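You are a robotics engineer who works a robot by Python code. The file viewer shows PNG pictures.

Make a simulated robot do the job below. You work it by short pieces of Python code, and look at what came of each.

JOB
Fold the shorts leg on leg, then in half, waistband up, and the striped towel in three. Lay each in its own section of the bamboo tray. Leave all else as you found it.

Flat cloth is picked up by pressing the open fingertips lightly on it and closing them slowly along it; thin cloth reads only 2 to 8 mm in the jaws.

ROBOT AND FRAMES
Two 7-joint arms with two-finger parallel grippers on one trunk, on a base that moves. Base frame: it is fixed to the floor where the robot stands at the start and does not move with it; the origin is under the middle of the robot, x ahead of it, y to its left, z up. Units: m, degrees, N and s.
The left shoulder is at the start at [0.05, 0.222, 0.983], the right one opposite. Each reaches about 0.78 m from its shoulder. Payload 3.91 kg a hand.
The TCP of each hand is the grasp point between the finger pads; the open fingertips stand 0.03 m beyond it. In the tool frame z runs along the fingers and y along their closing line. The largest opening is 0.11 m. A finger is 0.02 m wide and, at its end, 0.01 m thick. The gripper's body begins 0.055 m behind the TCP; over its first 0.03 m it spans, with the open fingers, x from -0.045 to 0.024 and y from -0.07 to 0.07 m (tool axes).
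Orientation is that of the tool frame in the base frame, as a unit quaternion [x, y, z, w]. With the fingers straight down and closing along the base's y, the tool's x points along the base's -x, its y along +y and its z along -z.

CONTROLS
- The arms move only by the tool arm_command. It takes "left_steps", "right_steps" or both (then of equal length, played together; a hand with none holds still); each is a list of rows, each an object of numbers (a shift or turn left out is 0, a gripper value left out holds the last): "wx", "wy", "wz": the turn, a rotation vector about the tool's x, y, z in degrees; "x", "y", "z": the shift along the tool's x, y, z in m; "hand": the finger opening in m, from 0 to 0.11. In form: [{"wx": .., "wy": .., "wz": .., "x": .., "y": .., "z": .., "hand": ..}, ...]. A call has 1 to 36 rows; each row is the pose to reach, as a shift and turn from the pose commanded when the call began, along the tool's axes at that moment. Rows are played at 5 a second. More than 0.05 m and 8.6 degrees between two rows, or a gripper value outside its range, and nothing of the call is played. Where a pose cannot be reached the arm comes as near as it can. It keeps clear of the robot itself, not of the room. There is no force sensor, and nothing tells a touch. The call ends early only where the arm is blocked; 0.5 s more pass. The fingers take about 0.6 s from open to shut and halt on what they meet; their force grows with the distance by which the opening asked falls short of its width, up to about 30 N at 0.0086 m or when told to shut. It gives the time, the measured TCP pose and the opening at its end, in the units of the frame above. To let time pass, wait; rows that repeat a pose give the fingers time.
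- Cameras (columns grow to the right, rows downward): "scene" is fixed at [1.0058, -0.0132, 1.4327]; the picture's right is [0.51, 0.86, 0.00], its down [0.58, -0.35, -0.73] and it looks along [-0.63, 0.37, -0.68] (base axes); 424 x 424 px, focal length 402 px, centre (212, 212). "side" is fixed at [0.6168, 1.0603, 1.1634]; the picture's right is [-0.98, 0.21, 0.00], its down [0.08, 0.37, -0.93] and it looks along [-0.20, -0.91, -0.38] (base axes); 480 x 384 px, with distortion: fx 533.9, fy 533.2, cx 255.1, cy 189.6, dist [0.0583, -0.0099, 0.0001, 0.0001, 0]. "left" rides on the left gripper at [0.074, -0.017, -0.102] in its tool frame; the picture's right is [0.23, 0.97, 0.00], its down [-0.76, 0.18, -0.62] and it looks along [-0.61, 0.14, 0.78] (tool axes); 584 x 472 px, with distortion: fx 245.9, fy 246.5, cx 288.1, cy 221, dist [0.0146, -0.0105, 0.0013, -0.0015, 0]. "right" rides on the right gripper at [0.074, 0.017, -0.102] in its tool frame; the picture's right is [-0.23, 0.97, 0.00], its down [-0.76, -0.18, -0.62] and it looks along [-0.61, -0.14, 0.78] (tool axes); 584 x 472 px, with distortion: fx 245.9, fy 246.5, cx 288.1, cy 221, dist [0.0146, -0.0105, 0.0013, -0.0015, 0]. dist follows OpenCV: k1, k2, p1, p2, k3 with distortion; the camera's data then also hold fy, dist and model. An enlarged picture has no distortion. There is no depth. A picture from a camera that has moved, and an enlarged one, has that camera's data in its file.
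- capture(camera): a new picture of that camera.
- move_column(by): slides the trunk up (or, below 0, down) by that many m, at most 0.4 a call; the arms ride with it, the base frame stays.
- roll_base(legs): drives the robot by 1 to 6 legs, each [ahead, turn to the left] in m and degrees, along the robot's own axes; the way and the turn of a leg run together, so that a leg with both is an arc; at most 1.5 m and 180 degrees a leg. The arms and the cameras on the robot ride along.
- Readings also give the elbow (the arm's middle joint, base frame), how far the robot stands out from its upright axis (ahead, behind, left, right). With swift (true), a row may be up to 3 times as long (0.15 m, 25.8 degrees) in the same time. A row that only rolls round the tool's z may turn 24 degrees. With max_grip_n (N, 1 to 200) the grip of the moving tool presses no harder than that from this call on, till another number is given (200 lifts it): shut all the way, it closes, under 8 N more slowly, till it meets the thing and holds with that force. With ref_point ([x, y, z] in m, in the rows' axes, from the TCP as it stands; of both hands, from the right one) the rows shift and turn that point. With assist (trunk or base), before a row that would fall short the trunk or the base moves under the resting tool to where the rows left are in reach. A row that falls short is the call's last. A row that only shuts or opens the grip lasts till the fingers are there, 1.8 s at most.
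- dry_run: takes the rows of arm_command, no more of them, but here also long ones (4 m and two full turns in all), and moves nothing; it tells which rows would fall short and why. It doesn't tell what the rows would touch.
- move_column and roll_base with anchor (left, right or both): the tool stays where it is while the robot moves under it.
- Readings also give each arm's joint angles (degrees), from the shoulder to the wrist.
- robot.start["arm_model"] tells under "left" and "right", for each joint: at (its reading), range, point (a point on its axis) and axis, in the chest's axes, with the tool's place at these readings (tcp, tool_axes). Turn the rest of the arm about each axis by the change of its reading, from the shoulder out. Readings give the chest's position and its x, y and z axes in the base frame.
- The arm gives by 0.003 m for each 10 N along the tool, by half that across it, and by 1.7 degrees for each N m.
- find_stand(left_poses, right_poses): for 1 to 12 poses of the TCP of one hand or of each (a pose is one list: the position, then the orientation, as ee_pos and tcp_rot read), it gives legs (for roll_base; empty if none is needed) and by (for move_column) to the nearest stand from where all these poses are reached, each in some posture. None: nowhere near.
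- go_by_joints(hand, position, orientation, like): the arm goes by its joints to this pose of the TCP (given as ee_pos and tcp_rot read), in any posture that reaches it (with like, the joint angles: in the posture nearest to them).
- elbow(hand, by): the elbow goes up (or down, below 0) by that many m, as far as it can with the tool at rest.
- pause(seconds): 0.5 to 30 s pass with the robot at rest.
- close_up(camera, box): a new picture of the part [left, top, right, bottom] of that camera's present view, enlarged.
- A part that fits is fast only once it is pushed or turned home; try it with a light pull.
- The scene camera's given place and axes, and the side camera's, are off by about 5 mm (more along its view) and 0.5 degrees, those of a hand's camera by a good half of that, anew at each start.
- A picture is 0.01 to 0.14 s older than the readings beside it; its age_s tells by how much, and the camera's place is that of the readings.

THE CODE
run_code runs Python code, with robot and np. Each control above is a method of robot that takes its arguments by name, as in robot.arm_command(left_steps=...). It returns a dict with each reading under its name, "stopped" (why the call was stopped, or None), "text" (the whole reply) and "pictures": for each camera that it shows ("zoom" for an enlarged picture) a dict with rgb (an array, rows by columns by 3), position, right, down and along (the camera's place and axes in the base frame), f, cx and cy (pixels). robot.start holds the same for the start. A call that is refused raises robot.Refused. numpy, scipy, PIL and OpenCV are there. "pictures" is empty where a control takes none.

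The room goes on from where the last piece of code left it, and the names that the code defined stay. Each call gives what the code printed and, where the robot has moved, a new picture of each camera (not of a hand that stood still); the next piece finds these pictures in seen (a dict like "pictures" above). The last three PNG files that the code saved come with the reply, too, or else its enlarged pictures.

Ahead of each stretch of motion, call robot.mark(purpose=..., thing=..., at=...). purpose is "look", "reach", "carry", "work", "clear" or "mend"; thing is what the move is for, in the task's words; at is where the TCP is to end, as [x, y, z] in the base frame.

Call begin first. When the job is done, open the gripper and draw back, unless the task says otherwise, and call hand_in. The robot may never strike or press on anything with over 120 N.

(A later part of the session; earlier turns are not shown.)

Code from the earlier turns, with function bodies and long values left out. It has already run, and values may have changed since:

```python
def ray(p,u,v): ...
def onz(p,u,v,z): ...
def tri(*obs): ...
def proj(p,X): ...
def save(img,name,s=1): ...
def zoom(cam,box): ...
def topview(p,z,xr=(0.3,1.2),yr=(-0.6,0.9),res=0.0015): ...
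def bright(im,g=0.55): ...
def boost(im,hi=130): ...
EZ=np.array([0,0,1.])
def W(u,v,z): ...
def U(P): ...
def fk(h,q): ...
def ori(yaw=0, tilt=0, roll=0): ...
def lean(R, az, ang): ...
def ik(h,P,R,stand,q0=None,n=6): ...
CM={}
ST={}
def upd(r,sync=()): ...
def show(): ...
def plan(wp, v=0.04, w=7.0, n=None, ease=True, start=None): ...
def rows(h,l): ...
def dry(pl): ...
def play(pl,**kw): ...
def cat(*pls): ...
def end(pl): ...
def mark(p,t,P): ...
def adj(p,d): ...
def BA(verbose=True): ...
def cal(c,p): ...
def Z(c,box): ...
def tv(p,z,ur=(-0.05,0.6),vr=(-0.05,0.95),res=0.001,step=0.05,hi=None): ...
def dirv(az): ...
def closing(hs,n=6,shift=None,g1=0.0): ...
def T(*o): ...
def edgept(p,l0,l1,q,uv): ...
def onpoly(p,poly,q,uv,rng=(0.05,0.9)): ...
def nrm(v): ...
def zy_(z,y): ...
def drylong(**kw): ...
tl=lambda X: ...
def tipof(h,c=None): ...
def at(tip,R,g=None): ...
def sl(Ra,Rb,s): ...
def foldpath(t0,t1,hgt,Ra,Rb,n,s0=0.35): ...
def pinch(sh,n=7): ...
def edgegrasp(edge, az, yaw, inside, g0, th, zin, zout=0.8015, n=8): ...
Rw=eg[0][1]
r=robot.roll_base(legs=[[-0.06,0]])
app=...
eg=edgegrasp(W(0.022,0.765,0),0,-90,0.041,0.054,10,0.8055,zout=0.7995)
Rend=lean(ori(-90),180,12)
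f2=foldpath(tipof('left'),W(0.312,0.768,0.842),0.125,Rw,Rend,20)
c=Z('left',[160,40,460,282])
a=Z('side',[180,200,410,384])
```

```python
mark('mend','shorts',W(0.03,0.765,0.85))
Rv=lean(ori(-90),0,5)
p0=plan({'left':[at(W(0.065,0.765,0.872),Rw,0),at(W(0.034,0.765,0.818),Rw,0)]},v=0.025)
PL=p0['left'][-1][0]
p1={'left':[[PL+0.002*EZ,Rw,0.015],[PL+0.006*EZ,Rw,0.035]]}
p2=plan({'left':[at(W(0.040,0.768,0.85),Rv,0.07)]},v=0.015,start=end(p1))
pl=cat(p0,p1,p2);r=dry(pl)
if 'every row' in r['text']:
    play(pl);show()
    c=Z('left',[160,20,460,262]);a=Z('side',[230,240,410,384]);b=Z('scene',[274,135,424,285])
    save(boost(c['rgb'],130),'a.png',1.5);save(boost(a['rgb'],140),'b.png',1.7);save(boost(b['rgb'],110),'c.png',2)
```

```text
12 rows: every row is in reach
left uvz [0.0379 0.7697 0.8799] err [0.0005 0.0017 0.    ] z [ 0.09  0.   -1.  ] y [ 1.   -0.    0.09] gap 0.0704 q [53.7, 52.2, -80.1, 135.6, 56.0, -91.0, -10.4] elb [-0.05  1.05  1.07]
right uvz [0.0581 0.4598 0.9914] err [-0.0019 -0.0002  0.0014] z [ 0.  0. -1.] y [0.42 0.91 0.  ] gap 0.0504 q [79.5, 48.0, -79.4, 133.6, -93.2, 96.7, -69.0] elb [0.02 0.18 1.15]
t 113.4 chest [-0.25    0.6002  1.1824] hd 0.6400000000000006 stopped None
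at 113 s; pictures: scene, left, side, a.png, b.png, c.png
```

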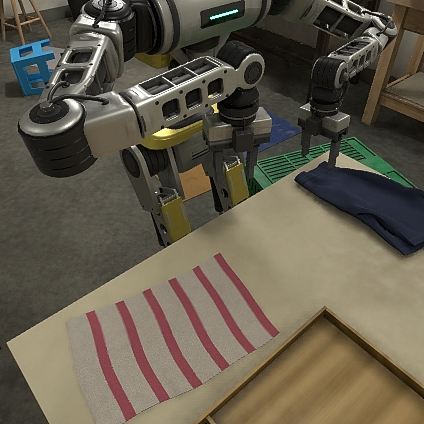

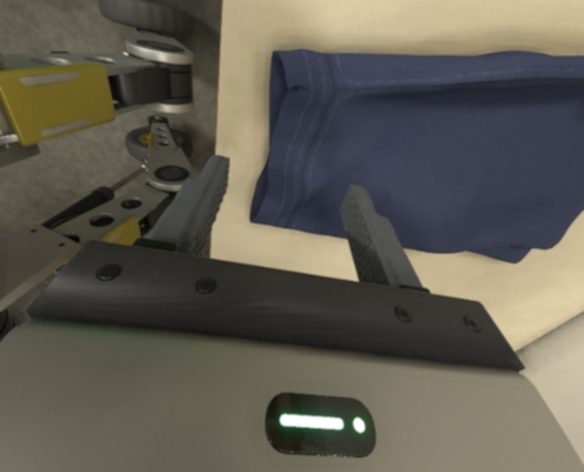

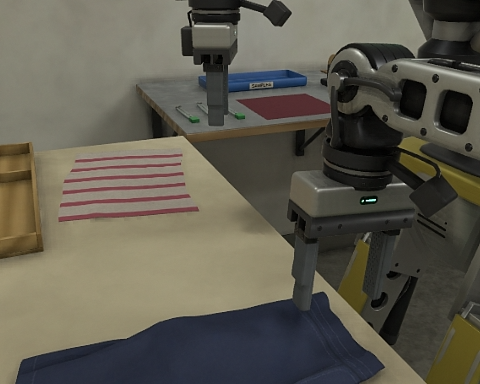

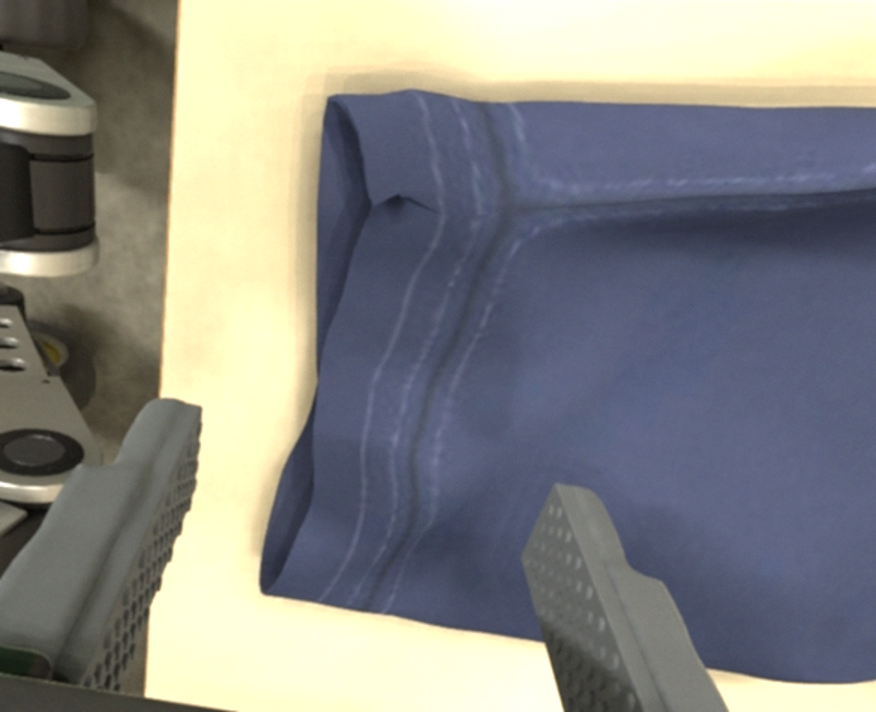

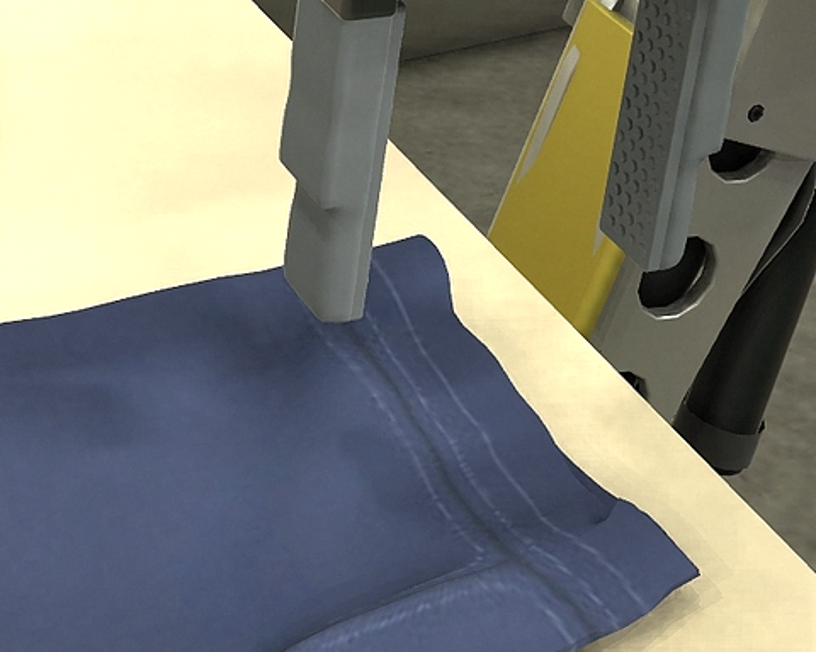

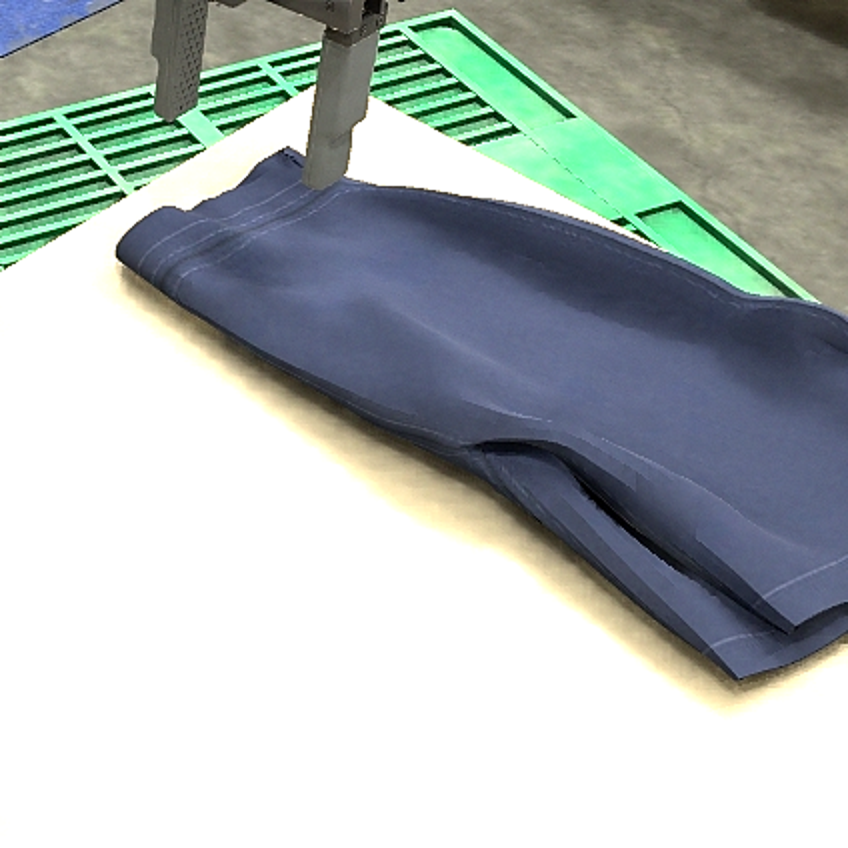

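```python
print(U(onz(c,318/1.5,380/1.5,0.808)),U(onz(c,262/1.5,585/1.5,0.81)),U(onz(c,330/1.5,97/1.5,0.822)))
def eg2(edge,az,yaw,inside,gs,zin_cmd,dz,thmax=12,drag=0.0):
    e=dirv(az);out=[];g0=gs[0]
    for g in gs:
        th=min(thmax,np.degrees(np.arcsin(min(1,dz/max(g,1e-3)))))
        R=lean(ori(yaw),az,th);yv=R[:,1]*np.sign(R[:,1]@e)
        inner=edge*np.array([1,1,0])+e*(inside-drag*(1-g/g0))+EZ*zin_cmd
        out.append(list(at(inner-yv*max(g,0.006)/2,R,g)))
    return out
gs=[0.066,0.058,0.05,0.042,0.034,0.026,0.018,0.009,0.0]
eg=eg2(W(0.021,0.768,0),0,-90,0.052,gs,0.8025,0.0052,drag=0.01)
mark('reach','shorts',eg[0][0])
play(plan({'left':[tuple(eg[0])]},v=0.014));show()
mark('work','shorts',W(0.315,0.768,0.87))
play({'left':eg[1:6]});show()
c=Z('left',[190,80,420,266]);a=Z('side',[270,274,408,384])
save(boost(c['rgb'],130),'a.png',1.5);save(boost(a['rgb'],140),'b.png',1.7)
```

```text
[0.0271 0.7733 0.808 ] [0.022  0.7077 0.81  ] [0.0181 0.8322 0.822 ]
left uvz [0.0358 0.7689 0.833 ] err [-0.002   0.0009  0.0032] z [ 0.07  0.   -1.  ] y [ 1.   -0.    0.07] gap 0.0665 q [49.0, 50.6, -83.7, 129.6, 49.7, -86.0, -12.5] elb [-0.05  1.04  1.05]
right uvz [0.0577 0.4598 0.9914] err [-0.0023 -0.0002  0.0014] z [ 0.  0. -1.] y [0.42 0.91 0.  ] gap 0.0504 q [79.5, 48.0, -79.4, 133.6, -93.3, 96.7, -69.0] elb [0.02 0.18 1.15]
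t 114.9 chest [-0.251   0.6004  1.1832] hd 0.6400000000000006 stopped None
left uvz [0.0441 0.7686 0.8339] err [-0.0041  0.0006  0.0046] z [ 0.18  0.   -0.98] y [ 0.98 -0.    0.18] gap 0.026 q [47.9, 51.1, -84.7, 131.6, 41.6, -85.0, -10.3] elb [-0.06  1.05  1.05]
right uvz [0.0569 0.46   0.9916] err [-0.0031  0.      0.0016] z [ 0.  0. -1.] y [0.42 0.91 0.  ] gap 0.0504 q [79.5, 48.0, -79.4, 133.6, -93.2, 96.7, -69.0] elb [0.02 0.18 1.15]
t 116.3 chest [-0.2524  0.6021  1.1837] hd 0.7400000000000002 stopped None
at 116 s; pictures: scene, left, side, a.png, b.png
```

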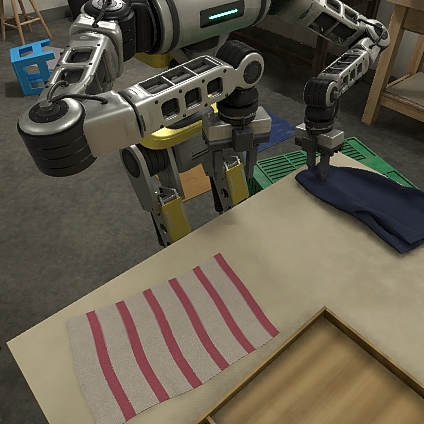

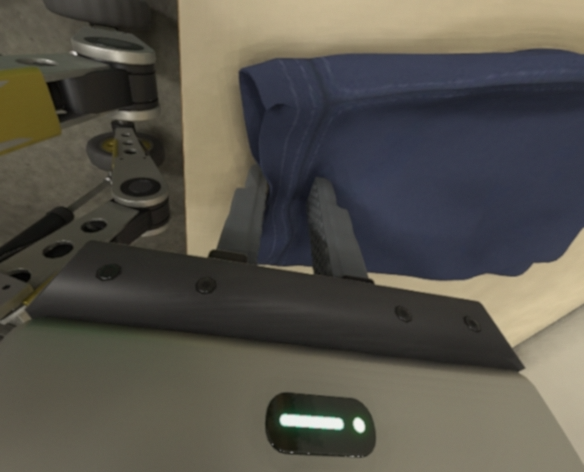

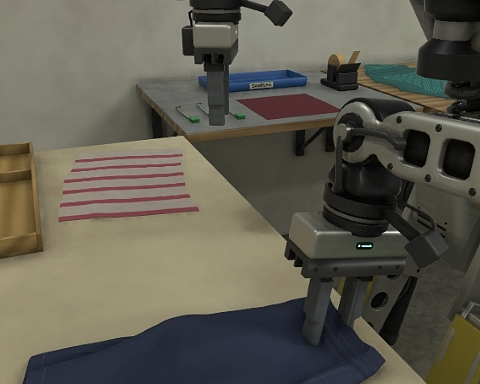

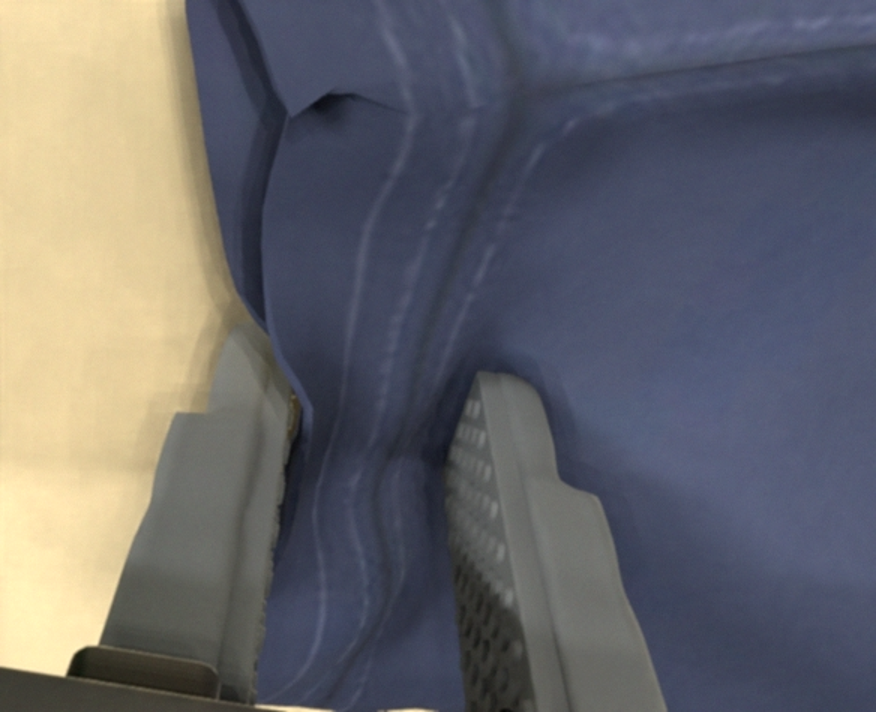

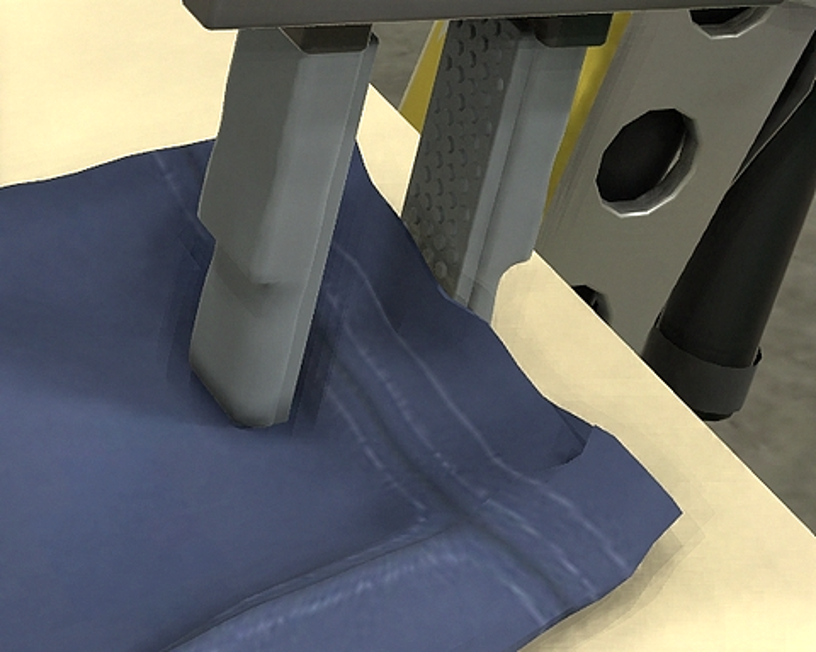

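```python
play({'left':eg[6:]+[eg[-1]]});show()
Rw=CM['left'][1];t0=tipof('left')+EZ*0.003;print(U(t0))
Rend=lean(ori(-90),180,12)
f2=foldpath(t0,W(0.295,0.768,0.842),0.115,Rw,Rend,20)
play({'left':f2[:5]});show()
c=Z('left',[170,40,450,266]);a=Z('side',[220,230,412,384])
save(boost(c['rgb'],130),'a.png',1.5);save(boost(a['rgb'],140),'b.png',1.7)
```

```text
left uvz [0.0542 0.7671 0.8354] err [ 0.0004 -0.0009  0.0042] z [ 0.22 -0.   -0.98] y [0.98 0.01 0.22] gap 0.0047 q [48.2, 51.3, -84.2, 131.3, 40.5, -84.2, -10.2] elb [-0.06  1.05  1.05]
right uvz [0.0571 0.4607 0.9916] err [-0.0029  0.0007  0.0016] z [ 0.  0. -1.] y [0.42 0.91 0.  ] gap 0.0504 q [79.5, 48.0, -79.4, 133.6, -93.2, 96.7, -69.0] elb [0.02 0.18 1.15]
t 118.1 chest [-0.2519  0.5997  1.1843] hd 0.6400000000000006 stopped None
[0.0601 0.768  0.8049]
left uvz [0.0746 0.7684 0.903 ] err [-0.0004  0.0004 -0.0005] z [ 0.21  0.   -0.98] y [0.98 0.   0.21] gap 0.0046 q [56.3, 51.0, -76.8, 134.1, 54.0, -92.2, -11.9] elb [-0.04  1.04  1.08]
right uvz [0.0575 0.4609 0.9916] err [-0.0025  0.0009  0.0016] z [ 0.  0. -1.] y [0.42 0.91 0.  ] gap 0.0504 q [79.5, 48.0, -79.4, 133.6, -93.2, 96.7, -69.0] elb [0.02 0.18 1.15]
t 119.6 chest [-0.2515  0.6     1.1843] hd 0.6400000000000006 stopped None
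at 120 s; pictures: scene, left, side, a.png, b.png
```

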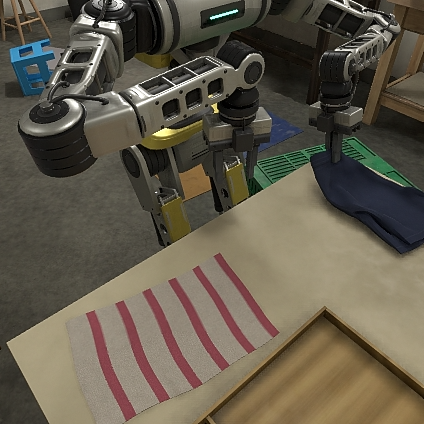

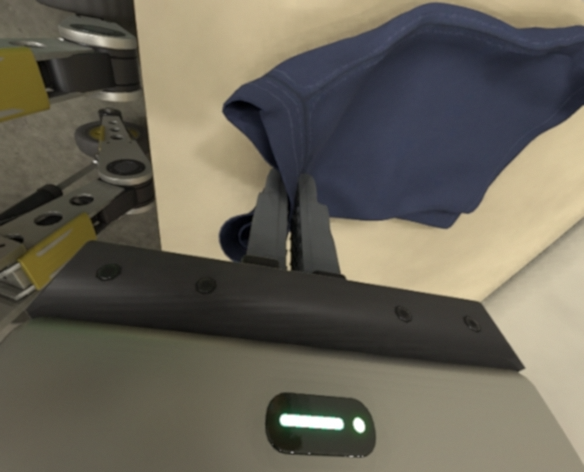

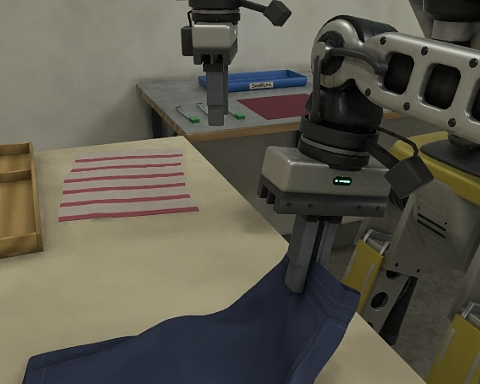

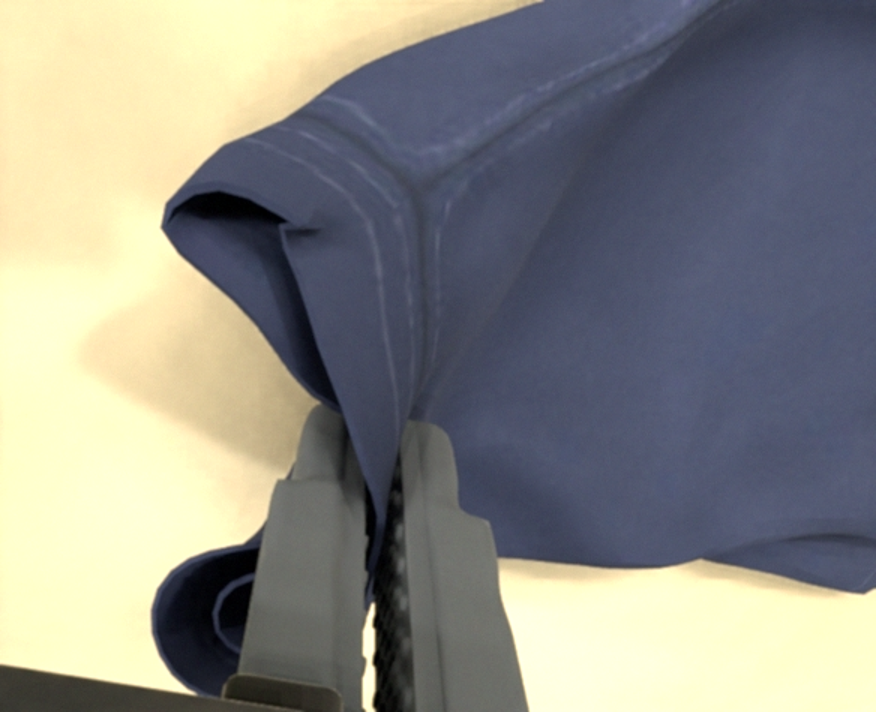

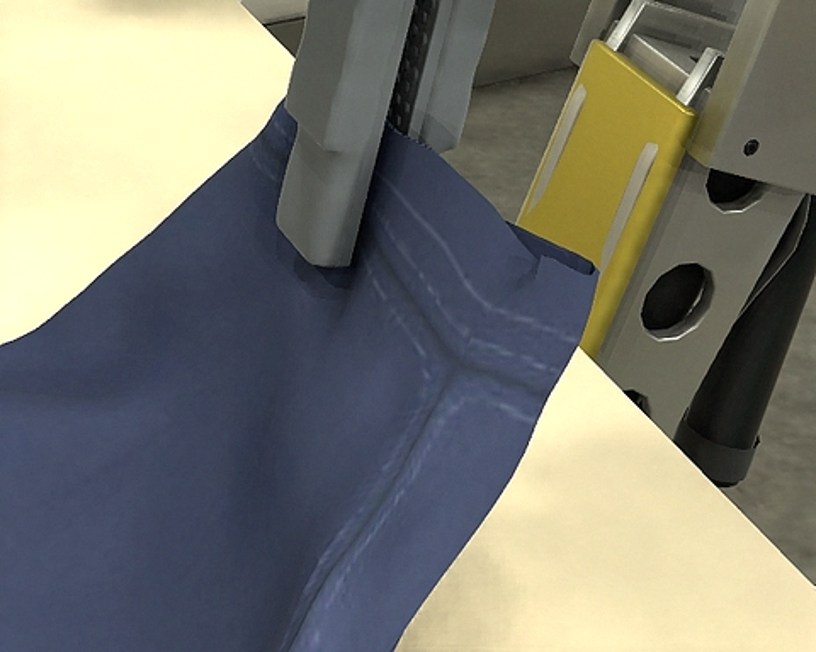

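```python
play({'left':f2[5:17]});show()
c=Z('left',[60,0,500,290]);a=Z('side',[0,200,280,384]);b=Z('scene',[294,135,424,285])
save(boost(c['rgb'],130),'a.png',1.7);save(boost(a['rgb'],140),'b.png',1.9);save(boost(b['rgb'],110),'c.png',2)
print(U(tipof('left')))
```

```text
left uvz [0.2948 0.7693 0.9074] err [ 0.0013  0.0013 -0.0004] z [-0.16 -0.   -0.99] y [ 0.99 -0.   -0.16] gap 0.0046 q [72.9, 18.2, -72.8, 53.5, 75.0, -97.0, -58.0] elb [0.07 0.9  1.1 ]
right uvz [0.0574 0.4609 0.9916] err [-0.0026  0.0009  0.0016] z [ 0.  0. -1.] y [0.42 0.91 0.  ] gap 0.0504 q [79.5, 48.0, -79.5, 133.6, -93.3, 96.6, -69.0] elb [0.02 0.18 1.15]
t 122.5 chest [-0.2506  0.5997  1.1839] hd 0.6400000000000006 stopped None
[0.2887 0.768  0.8782]
at 122 s; pictures: scene, left, side, a.png, b.png, c.png
```

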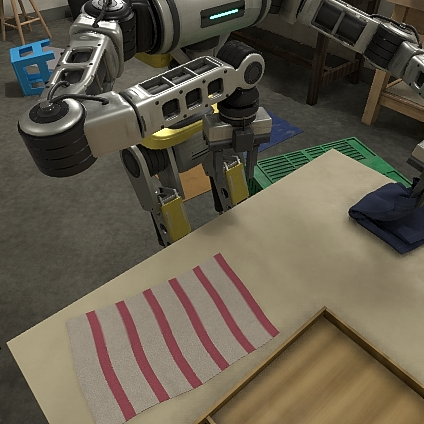

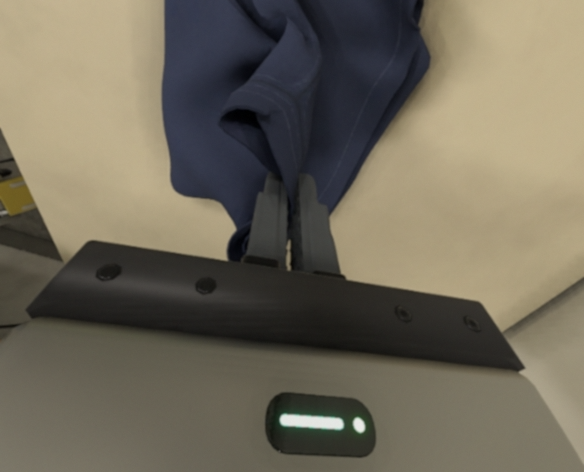

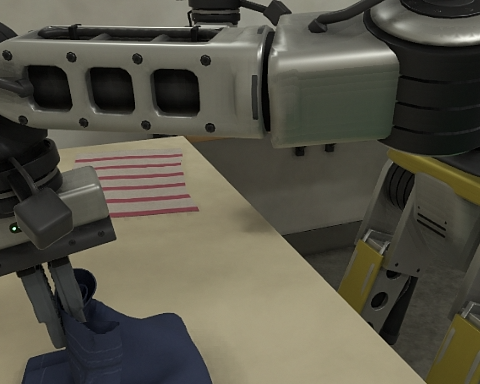

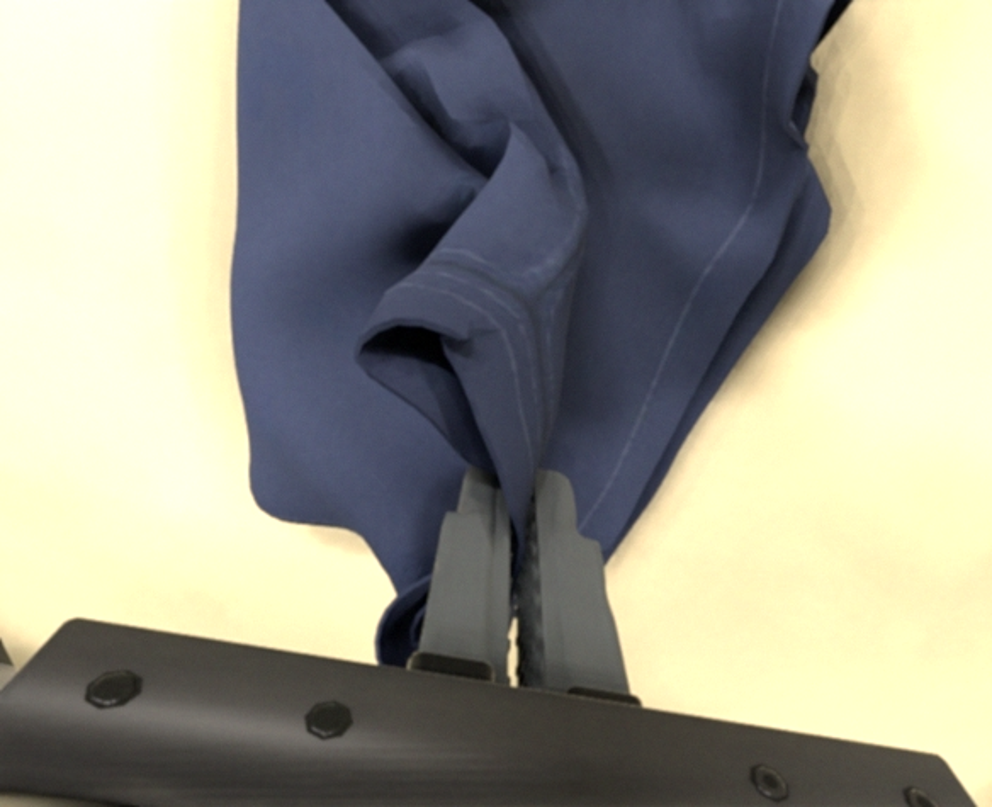

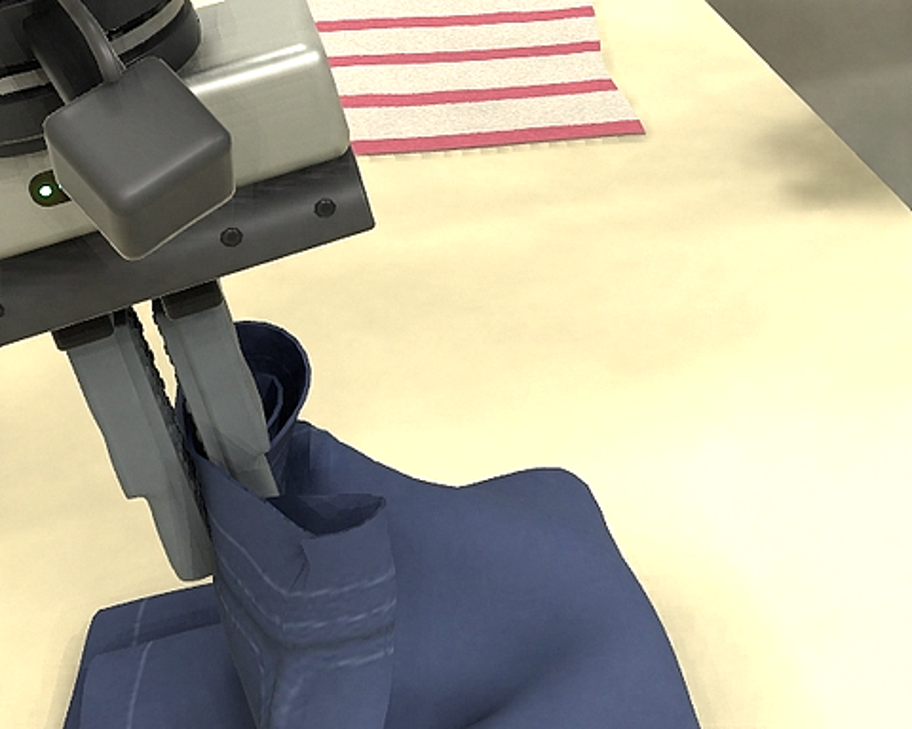

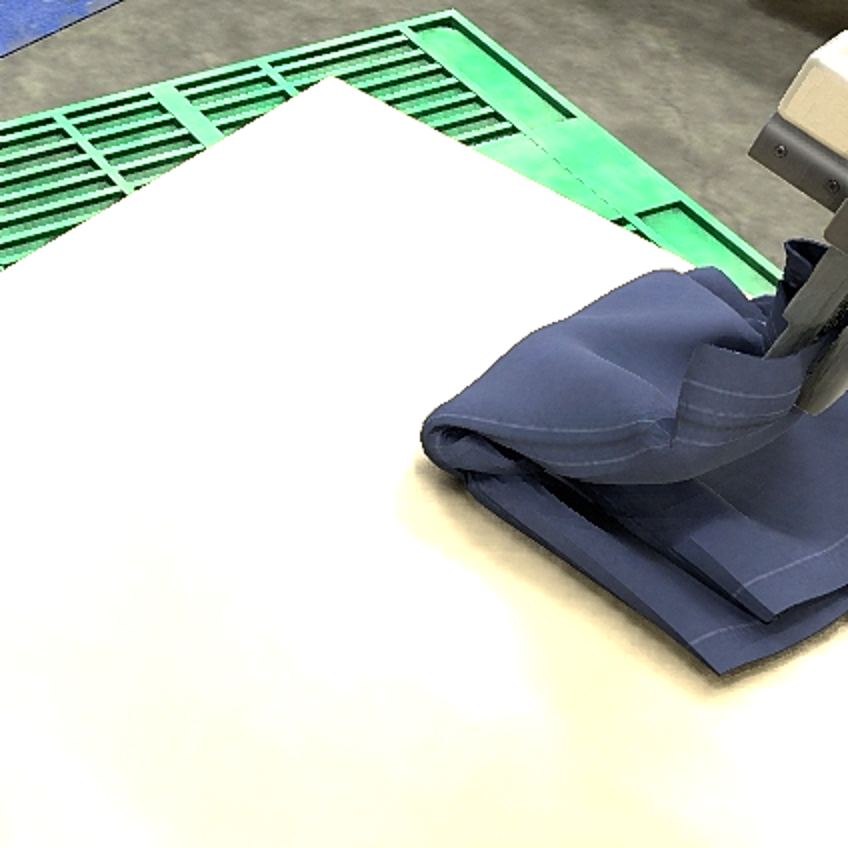

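```python
print('bottom inner');T((b,720/2,675/2),(a,97/1.9,610/1.9))
print('top inner');T((b,772/2,622/2),(a,90/1.9,652/1.9))
print('fold right',U(onz(c,255/1.7,500/1.7,0.82)),'fold left',U(onz(c,238/1.7,5/1.7,0.825)))
print('hem',[U(onz(c,p[0]/1.7,p[1]/1.7,0.812)) for p in[(830,220),(810,70),(700,400)]])
print('band corner');T((c,358/1.7,355/1.7),(a,385/1.9,497/1.9),(b,788/2,242/2))
for u,ln in [(0.298,15),(0.298,20),(0.305,15)]:
    drylong(left=[at(W(u,0.768,0.85),lean(ori(-90),180,ln),0),at(W(u,0.768,0.832),lean(ori(-90),180,ln),0)])
```

```text
bottom inner
[0.329  0.6893 0.8085] [0.0003, 0.0003]
top inner
[0.3299 0.7188 0.8169] [0.0005, 0.0005]
fold right [0.1813 0.7022 0.82  ] fold left [0.1884 0.8557 0.825 ]
hem [array([0.3548, 0.8484, 0.812 ]), array([0.3327, 0.8761, 0.812 ]), array([0.3419, 0.7909, 0.812 ])]
band corner
[0.2537 0.8059 0.9064] [0.0014, 0.0016, 0.0008]
every row is in reach
left hand would fall short: row 1, 2 (row 1: the arm is stretched; short by 0.006 m and 2.0 degrees; the last pose is in reach with the trunk moved by -0.1 m; with assist the robot looks for a place from which the rows are in reach)
every row is in reach
at 122 s; pictures: scene, side
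```

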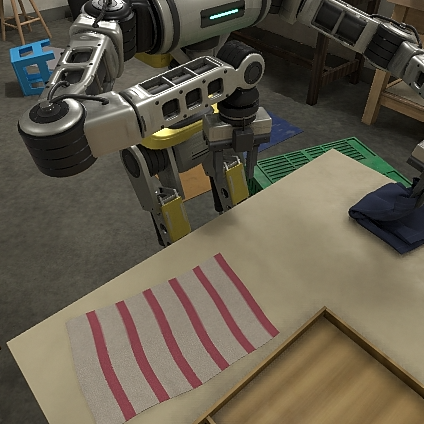

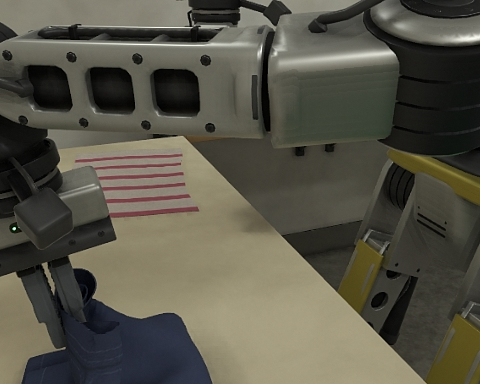

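```python
Re=lean(ori(-90),180,16)
pl=plan({'left':[at(W(0.298,0.770,0.858),Re,0),at(W(0.301,0.771,0.834),Re,0)]},v=0.012)
r=dry(pl)
if 'every row' in r['text']:
    play(pl);show()
    c=Z('left',[60,0,500,290]);a=Z('side',[0,230,230,384]);b=Z('scene',[314,155,424,275])
    save(boost(c['rgb'],130),'a.png',1.7);save(boost(a['rgb'],140),'b.png',1.9);save(boost(b['rgb'],110),'c.png',2)
```

```text
5 rows: every row is in reach
left uvz [0.3098 0.7718 0.8632] err [0.0005 0.0008 0.0004] z [-0.27  0.   -0.96] y [ 0.96  0.   -0.27] gap 0.0046 q [74.3, 0.7, -74.2, 14.7, 74.2, -94.0, -77.6] elb [0.08 0.82 1.11]
right uvz [0.0574 0.4607 0.9915] err [-0.0026  0.0007  0.0015] z [ 0.  0. -1.] y [0.42 0.91 0.  ] gap 0.0504 q [79.5, 48.0, -79.5, 133.6, -93.3, 96.7, -69.0] elb [0.02 0.18 1.15]
t 123.8 chest [-0.2505  0.5994  1.1839] hd 0.6400000000000006 stopped None
at 124 s; pictures: scene, left, side, a.png, b.png, c.png
```

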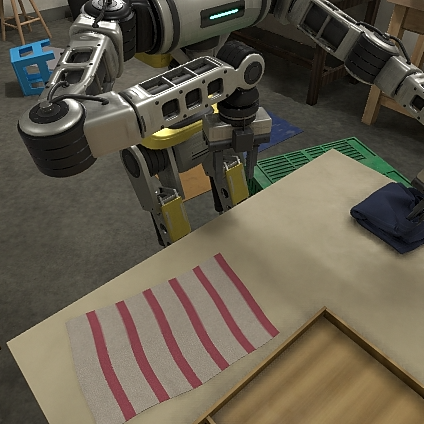

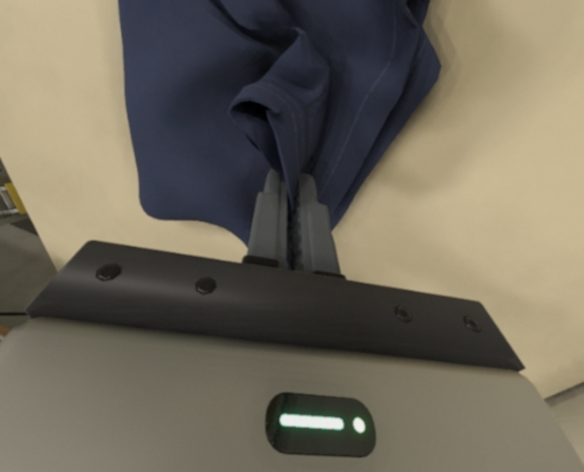

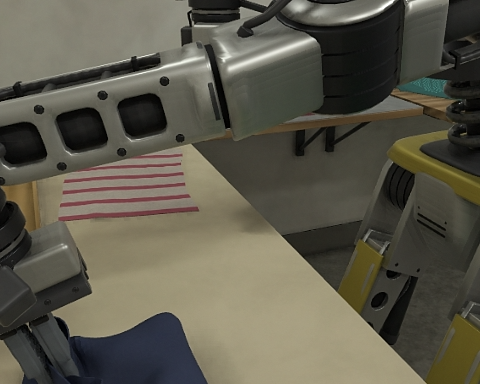

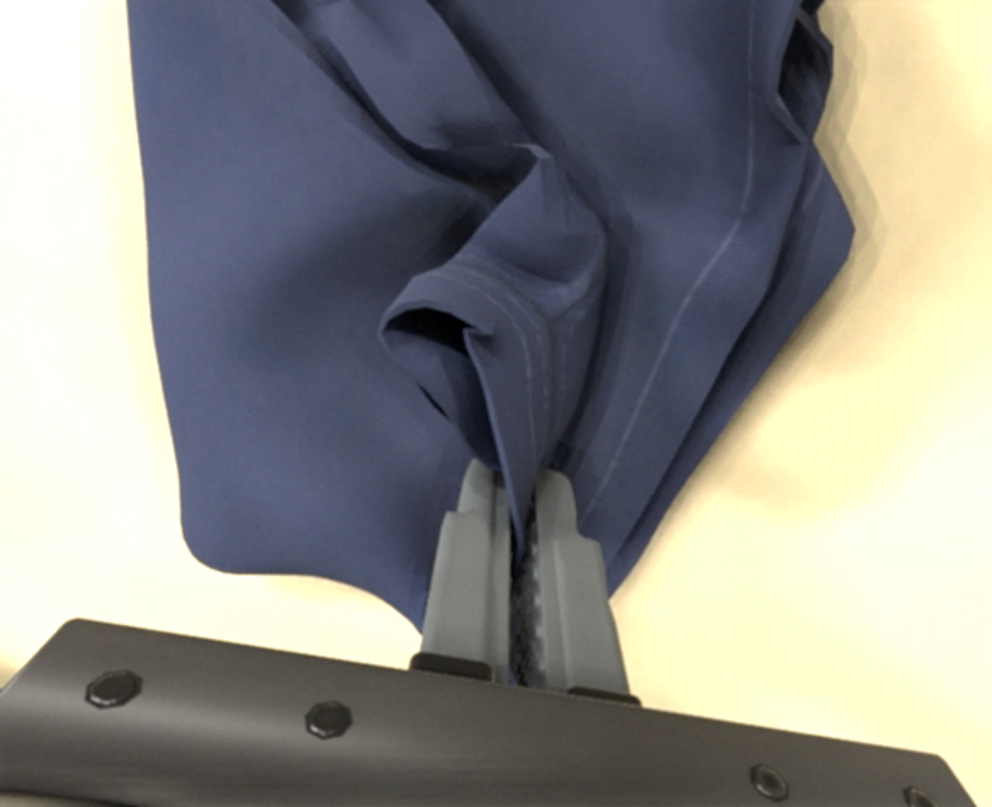

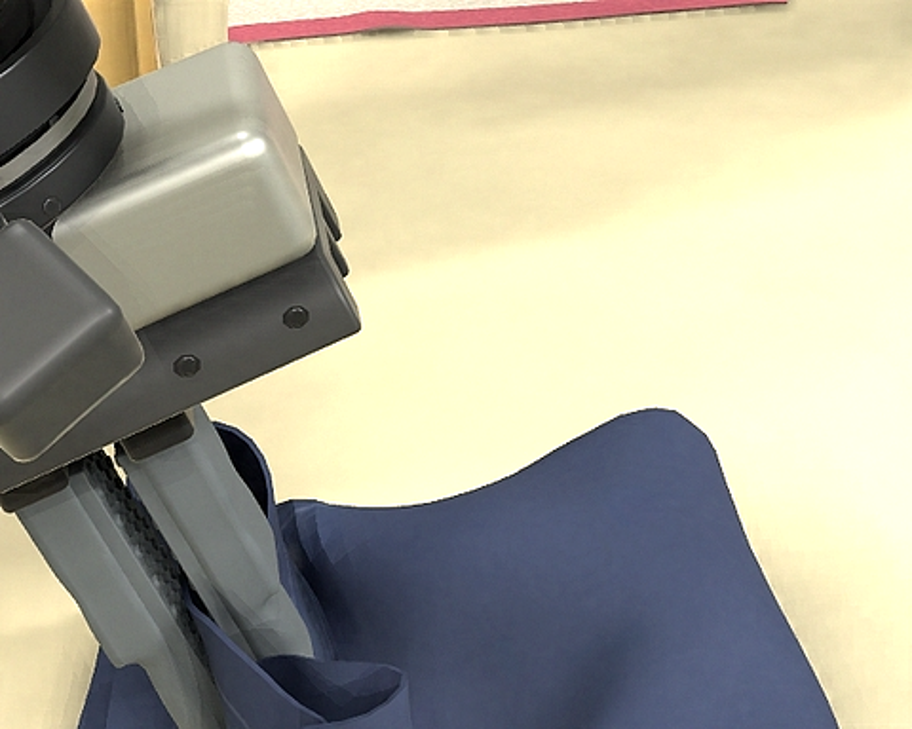

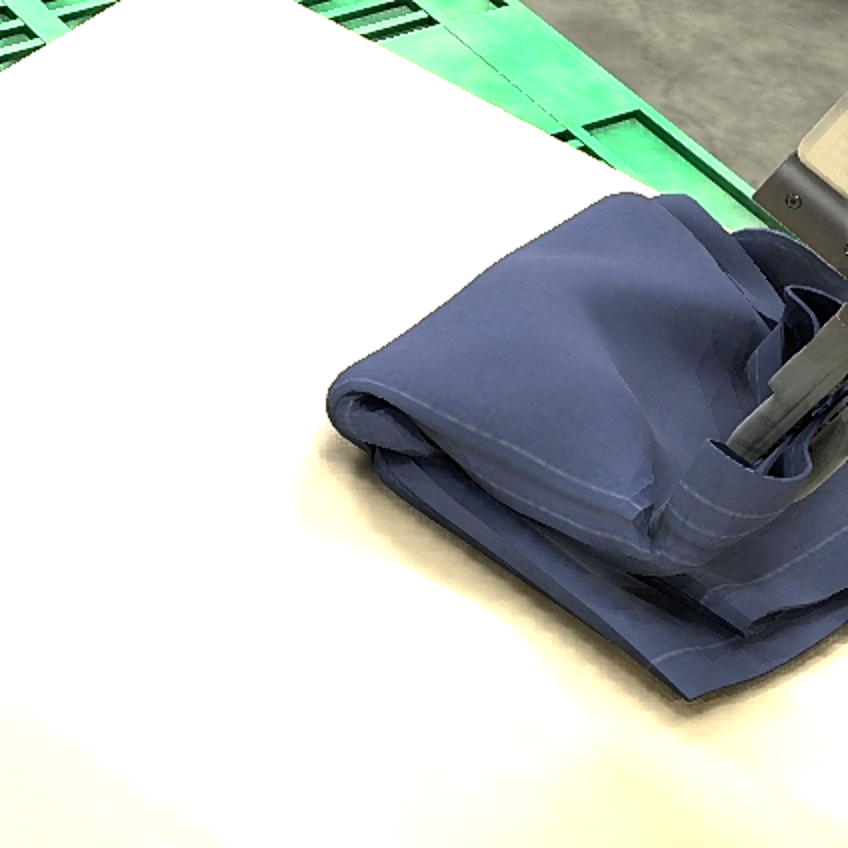

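```python
l=[]
for s in (0.2,0.4,0.6,0.8,1.0):
    g=0.09*s;R=lean(ori(-90),180,16*(1-s))
    l.append(list(at(W(0.299+0.004*s,0.771,0.834+0.004*s)+R[:,1]*g/2,R,g)))
pl={'left':l+[l[-1]]};r=dry(pl)
if 'every row' in r['text']:
    mark('clear','shorts',l[-1][0]);play(pl);show()
    c=Z('left',[20,0,460,290]);b=Z('scene',[314,155,424,275])
    save(boost(c['rgb'],130),'a.png',1.7);save(boost(b['rgb'],110),'c.png',2)
```

```text
6 rows: every row is in reach
left uvz [0.3475 0.7712 0.8689] err [-0.0005  0.0002  0.0009] z [-0. -0. -1.] y [ 1. -0. -0.] gap 0.0895 q [72.4, 10.4, -73.8, 35.7, 69.5, -83.3, -67.2] elb [0.08 0.87 1.1 ]
right uvz [0.0575 0.4606 0.9914] err [-0.0025  0.0006  0.0014] z [ 0.  0. -1.] y [0.42 0.91 0.  ] gap 0.0504 q [79.4, 48.1, -79.5, 133.6, -93.3, 96.6, -69.1] elb [0.02 0.18 1.15]
t 125.3 chest [-0.2505  0.5996  1.1839] hd 0.6400000000000006 stopped None
at 125 s; pictures: scene, left, side, a.png, c.png
```

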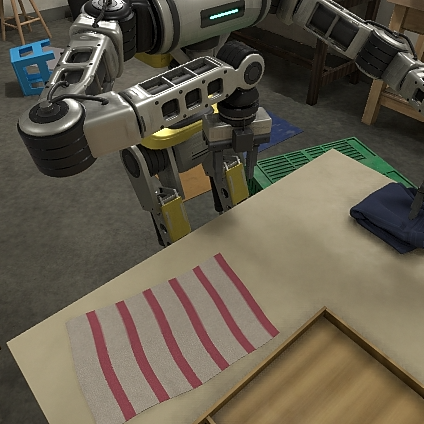

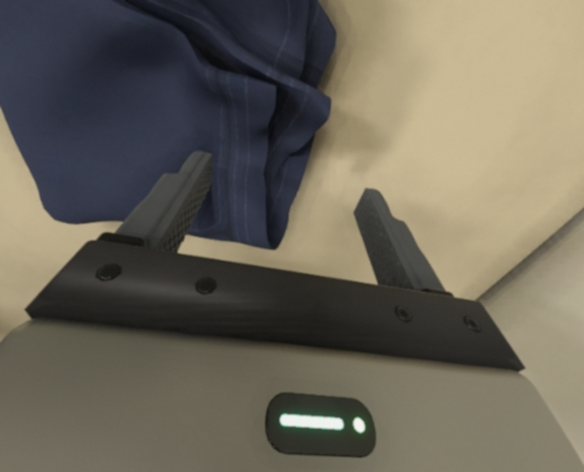

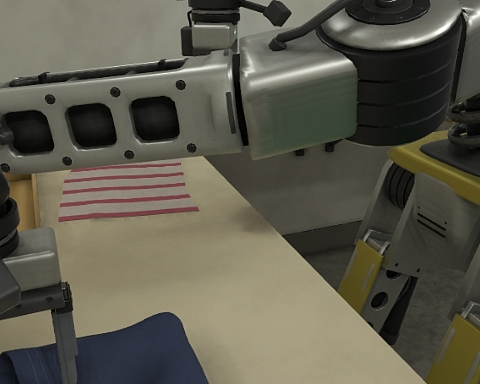

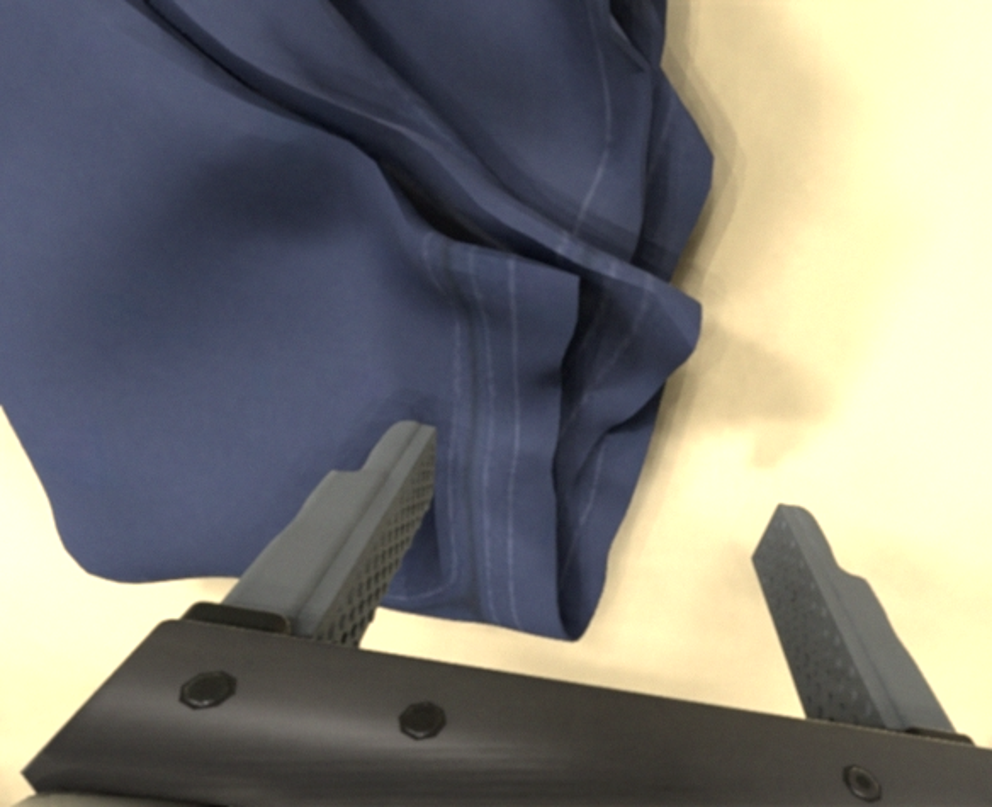

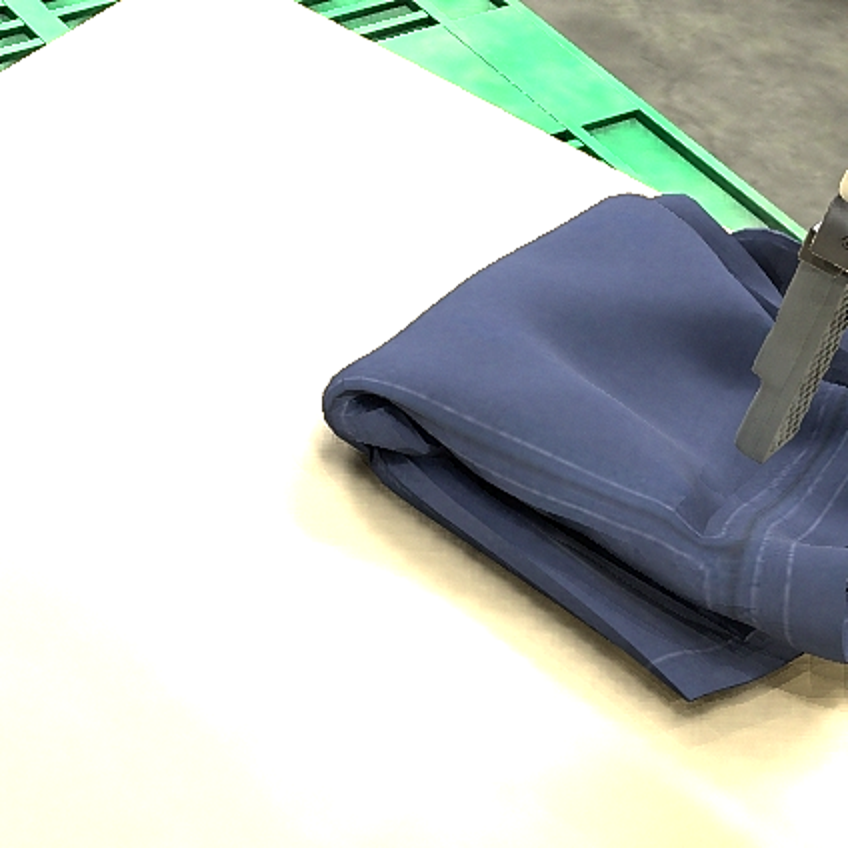

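```python
pl=plan({'left':[(W(0.335,0.772,0.93),ori(-85),0.08),(W(0.20,0.765,1.0),ori(-10),0.05)]},v=0.04,w=7.5)
r=dry(pl)
if 'every row' in r['text']:
    mark('clear','shorts',pl['left'][-1][0]);play(pl);show()
    c=Z('left',[130,60,400,280]);a=Z('side',[0,270,230,384]);b=Z('scene',[324,160,424,270])
    save(boost(c['rgb'],130),'a.png',1.7);save(boost(a['rgb'],140),'b.png',1.9)
    save(np.hstack([tv(p,0.82,(0.12,0.42),(0.64,0.93),0.0005,0.02,hi=120) for p in(c,a,b)]),'c.png')
```

```text
14 rows: every row is in reach
left uvz [0.1994 0.7645 1.0014] err [-0.0006 -0.0005  0.0014] z [-0.  0. -1.] y [0.17 0.99 0.  ] gap 0.0501 q [75.3, 36.9, -69.2, 99.2, 80.1, -103.6, 48.0] elb [0.04 0.99 1.13]
right uvz [0.0575 0.4606 0.9914] err [-0.0025  0.0006  0.0014] z [ 0.  0. -1.] y [0.42 0.91 0.  ] gap 0.0504 q [79.4, 48.1, -79.5, 133.6, -93.4, 96.6, -69.1] elb [0.02 0.18 1.15]
t 128.8 chest [-0.2505  0.5996  1.1843] hd 0.6400000000000006 stopped None
at 129 s; pictures: scene, left, side, a.png, b.png, c.png
```

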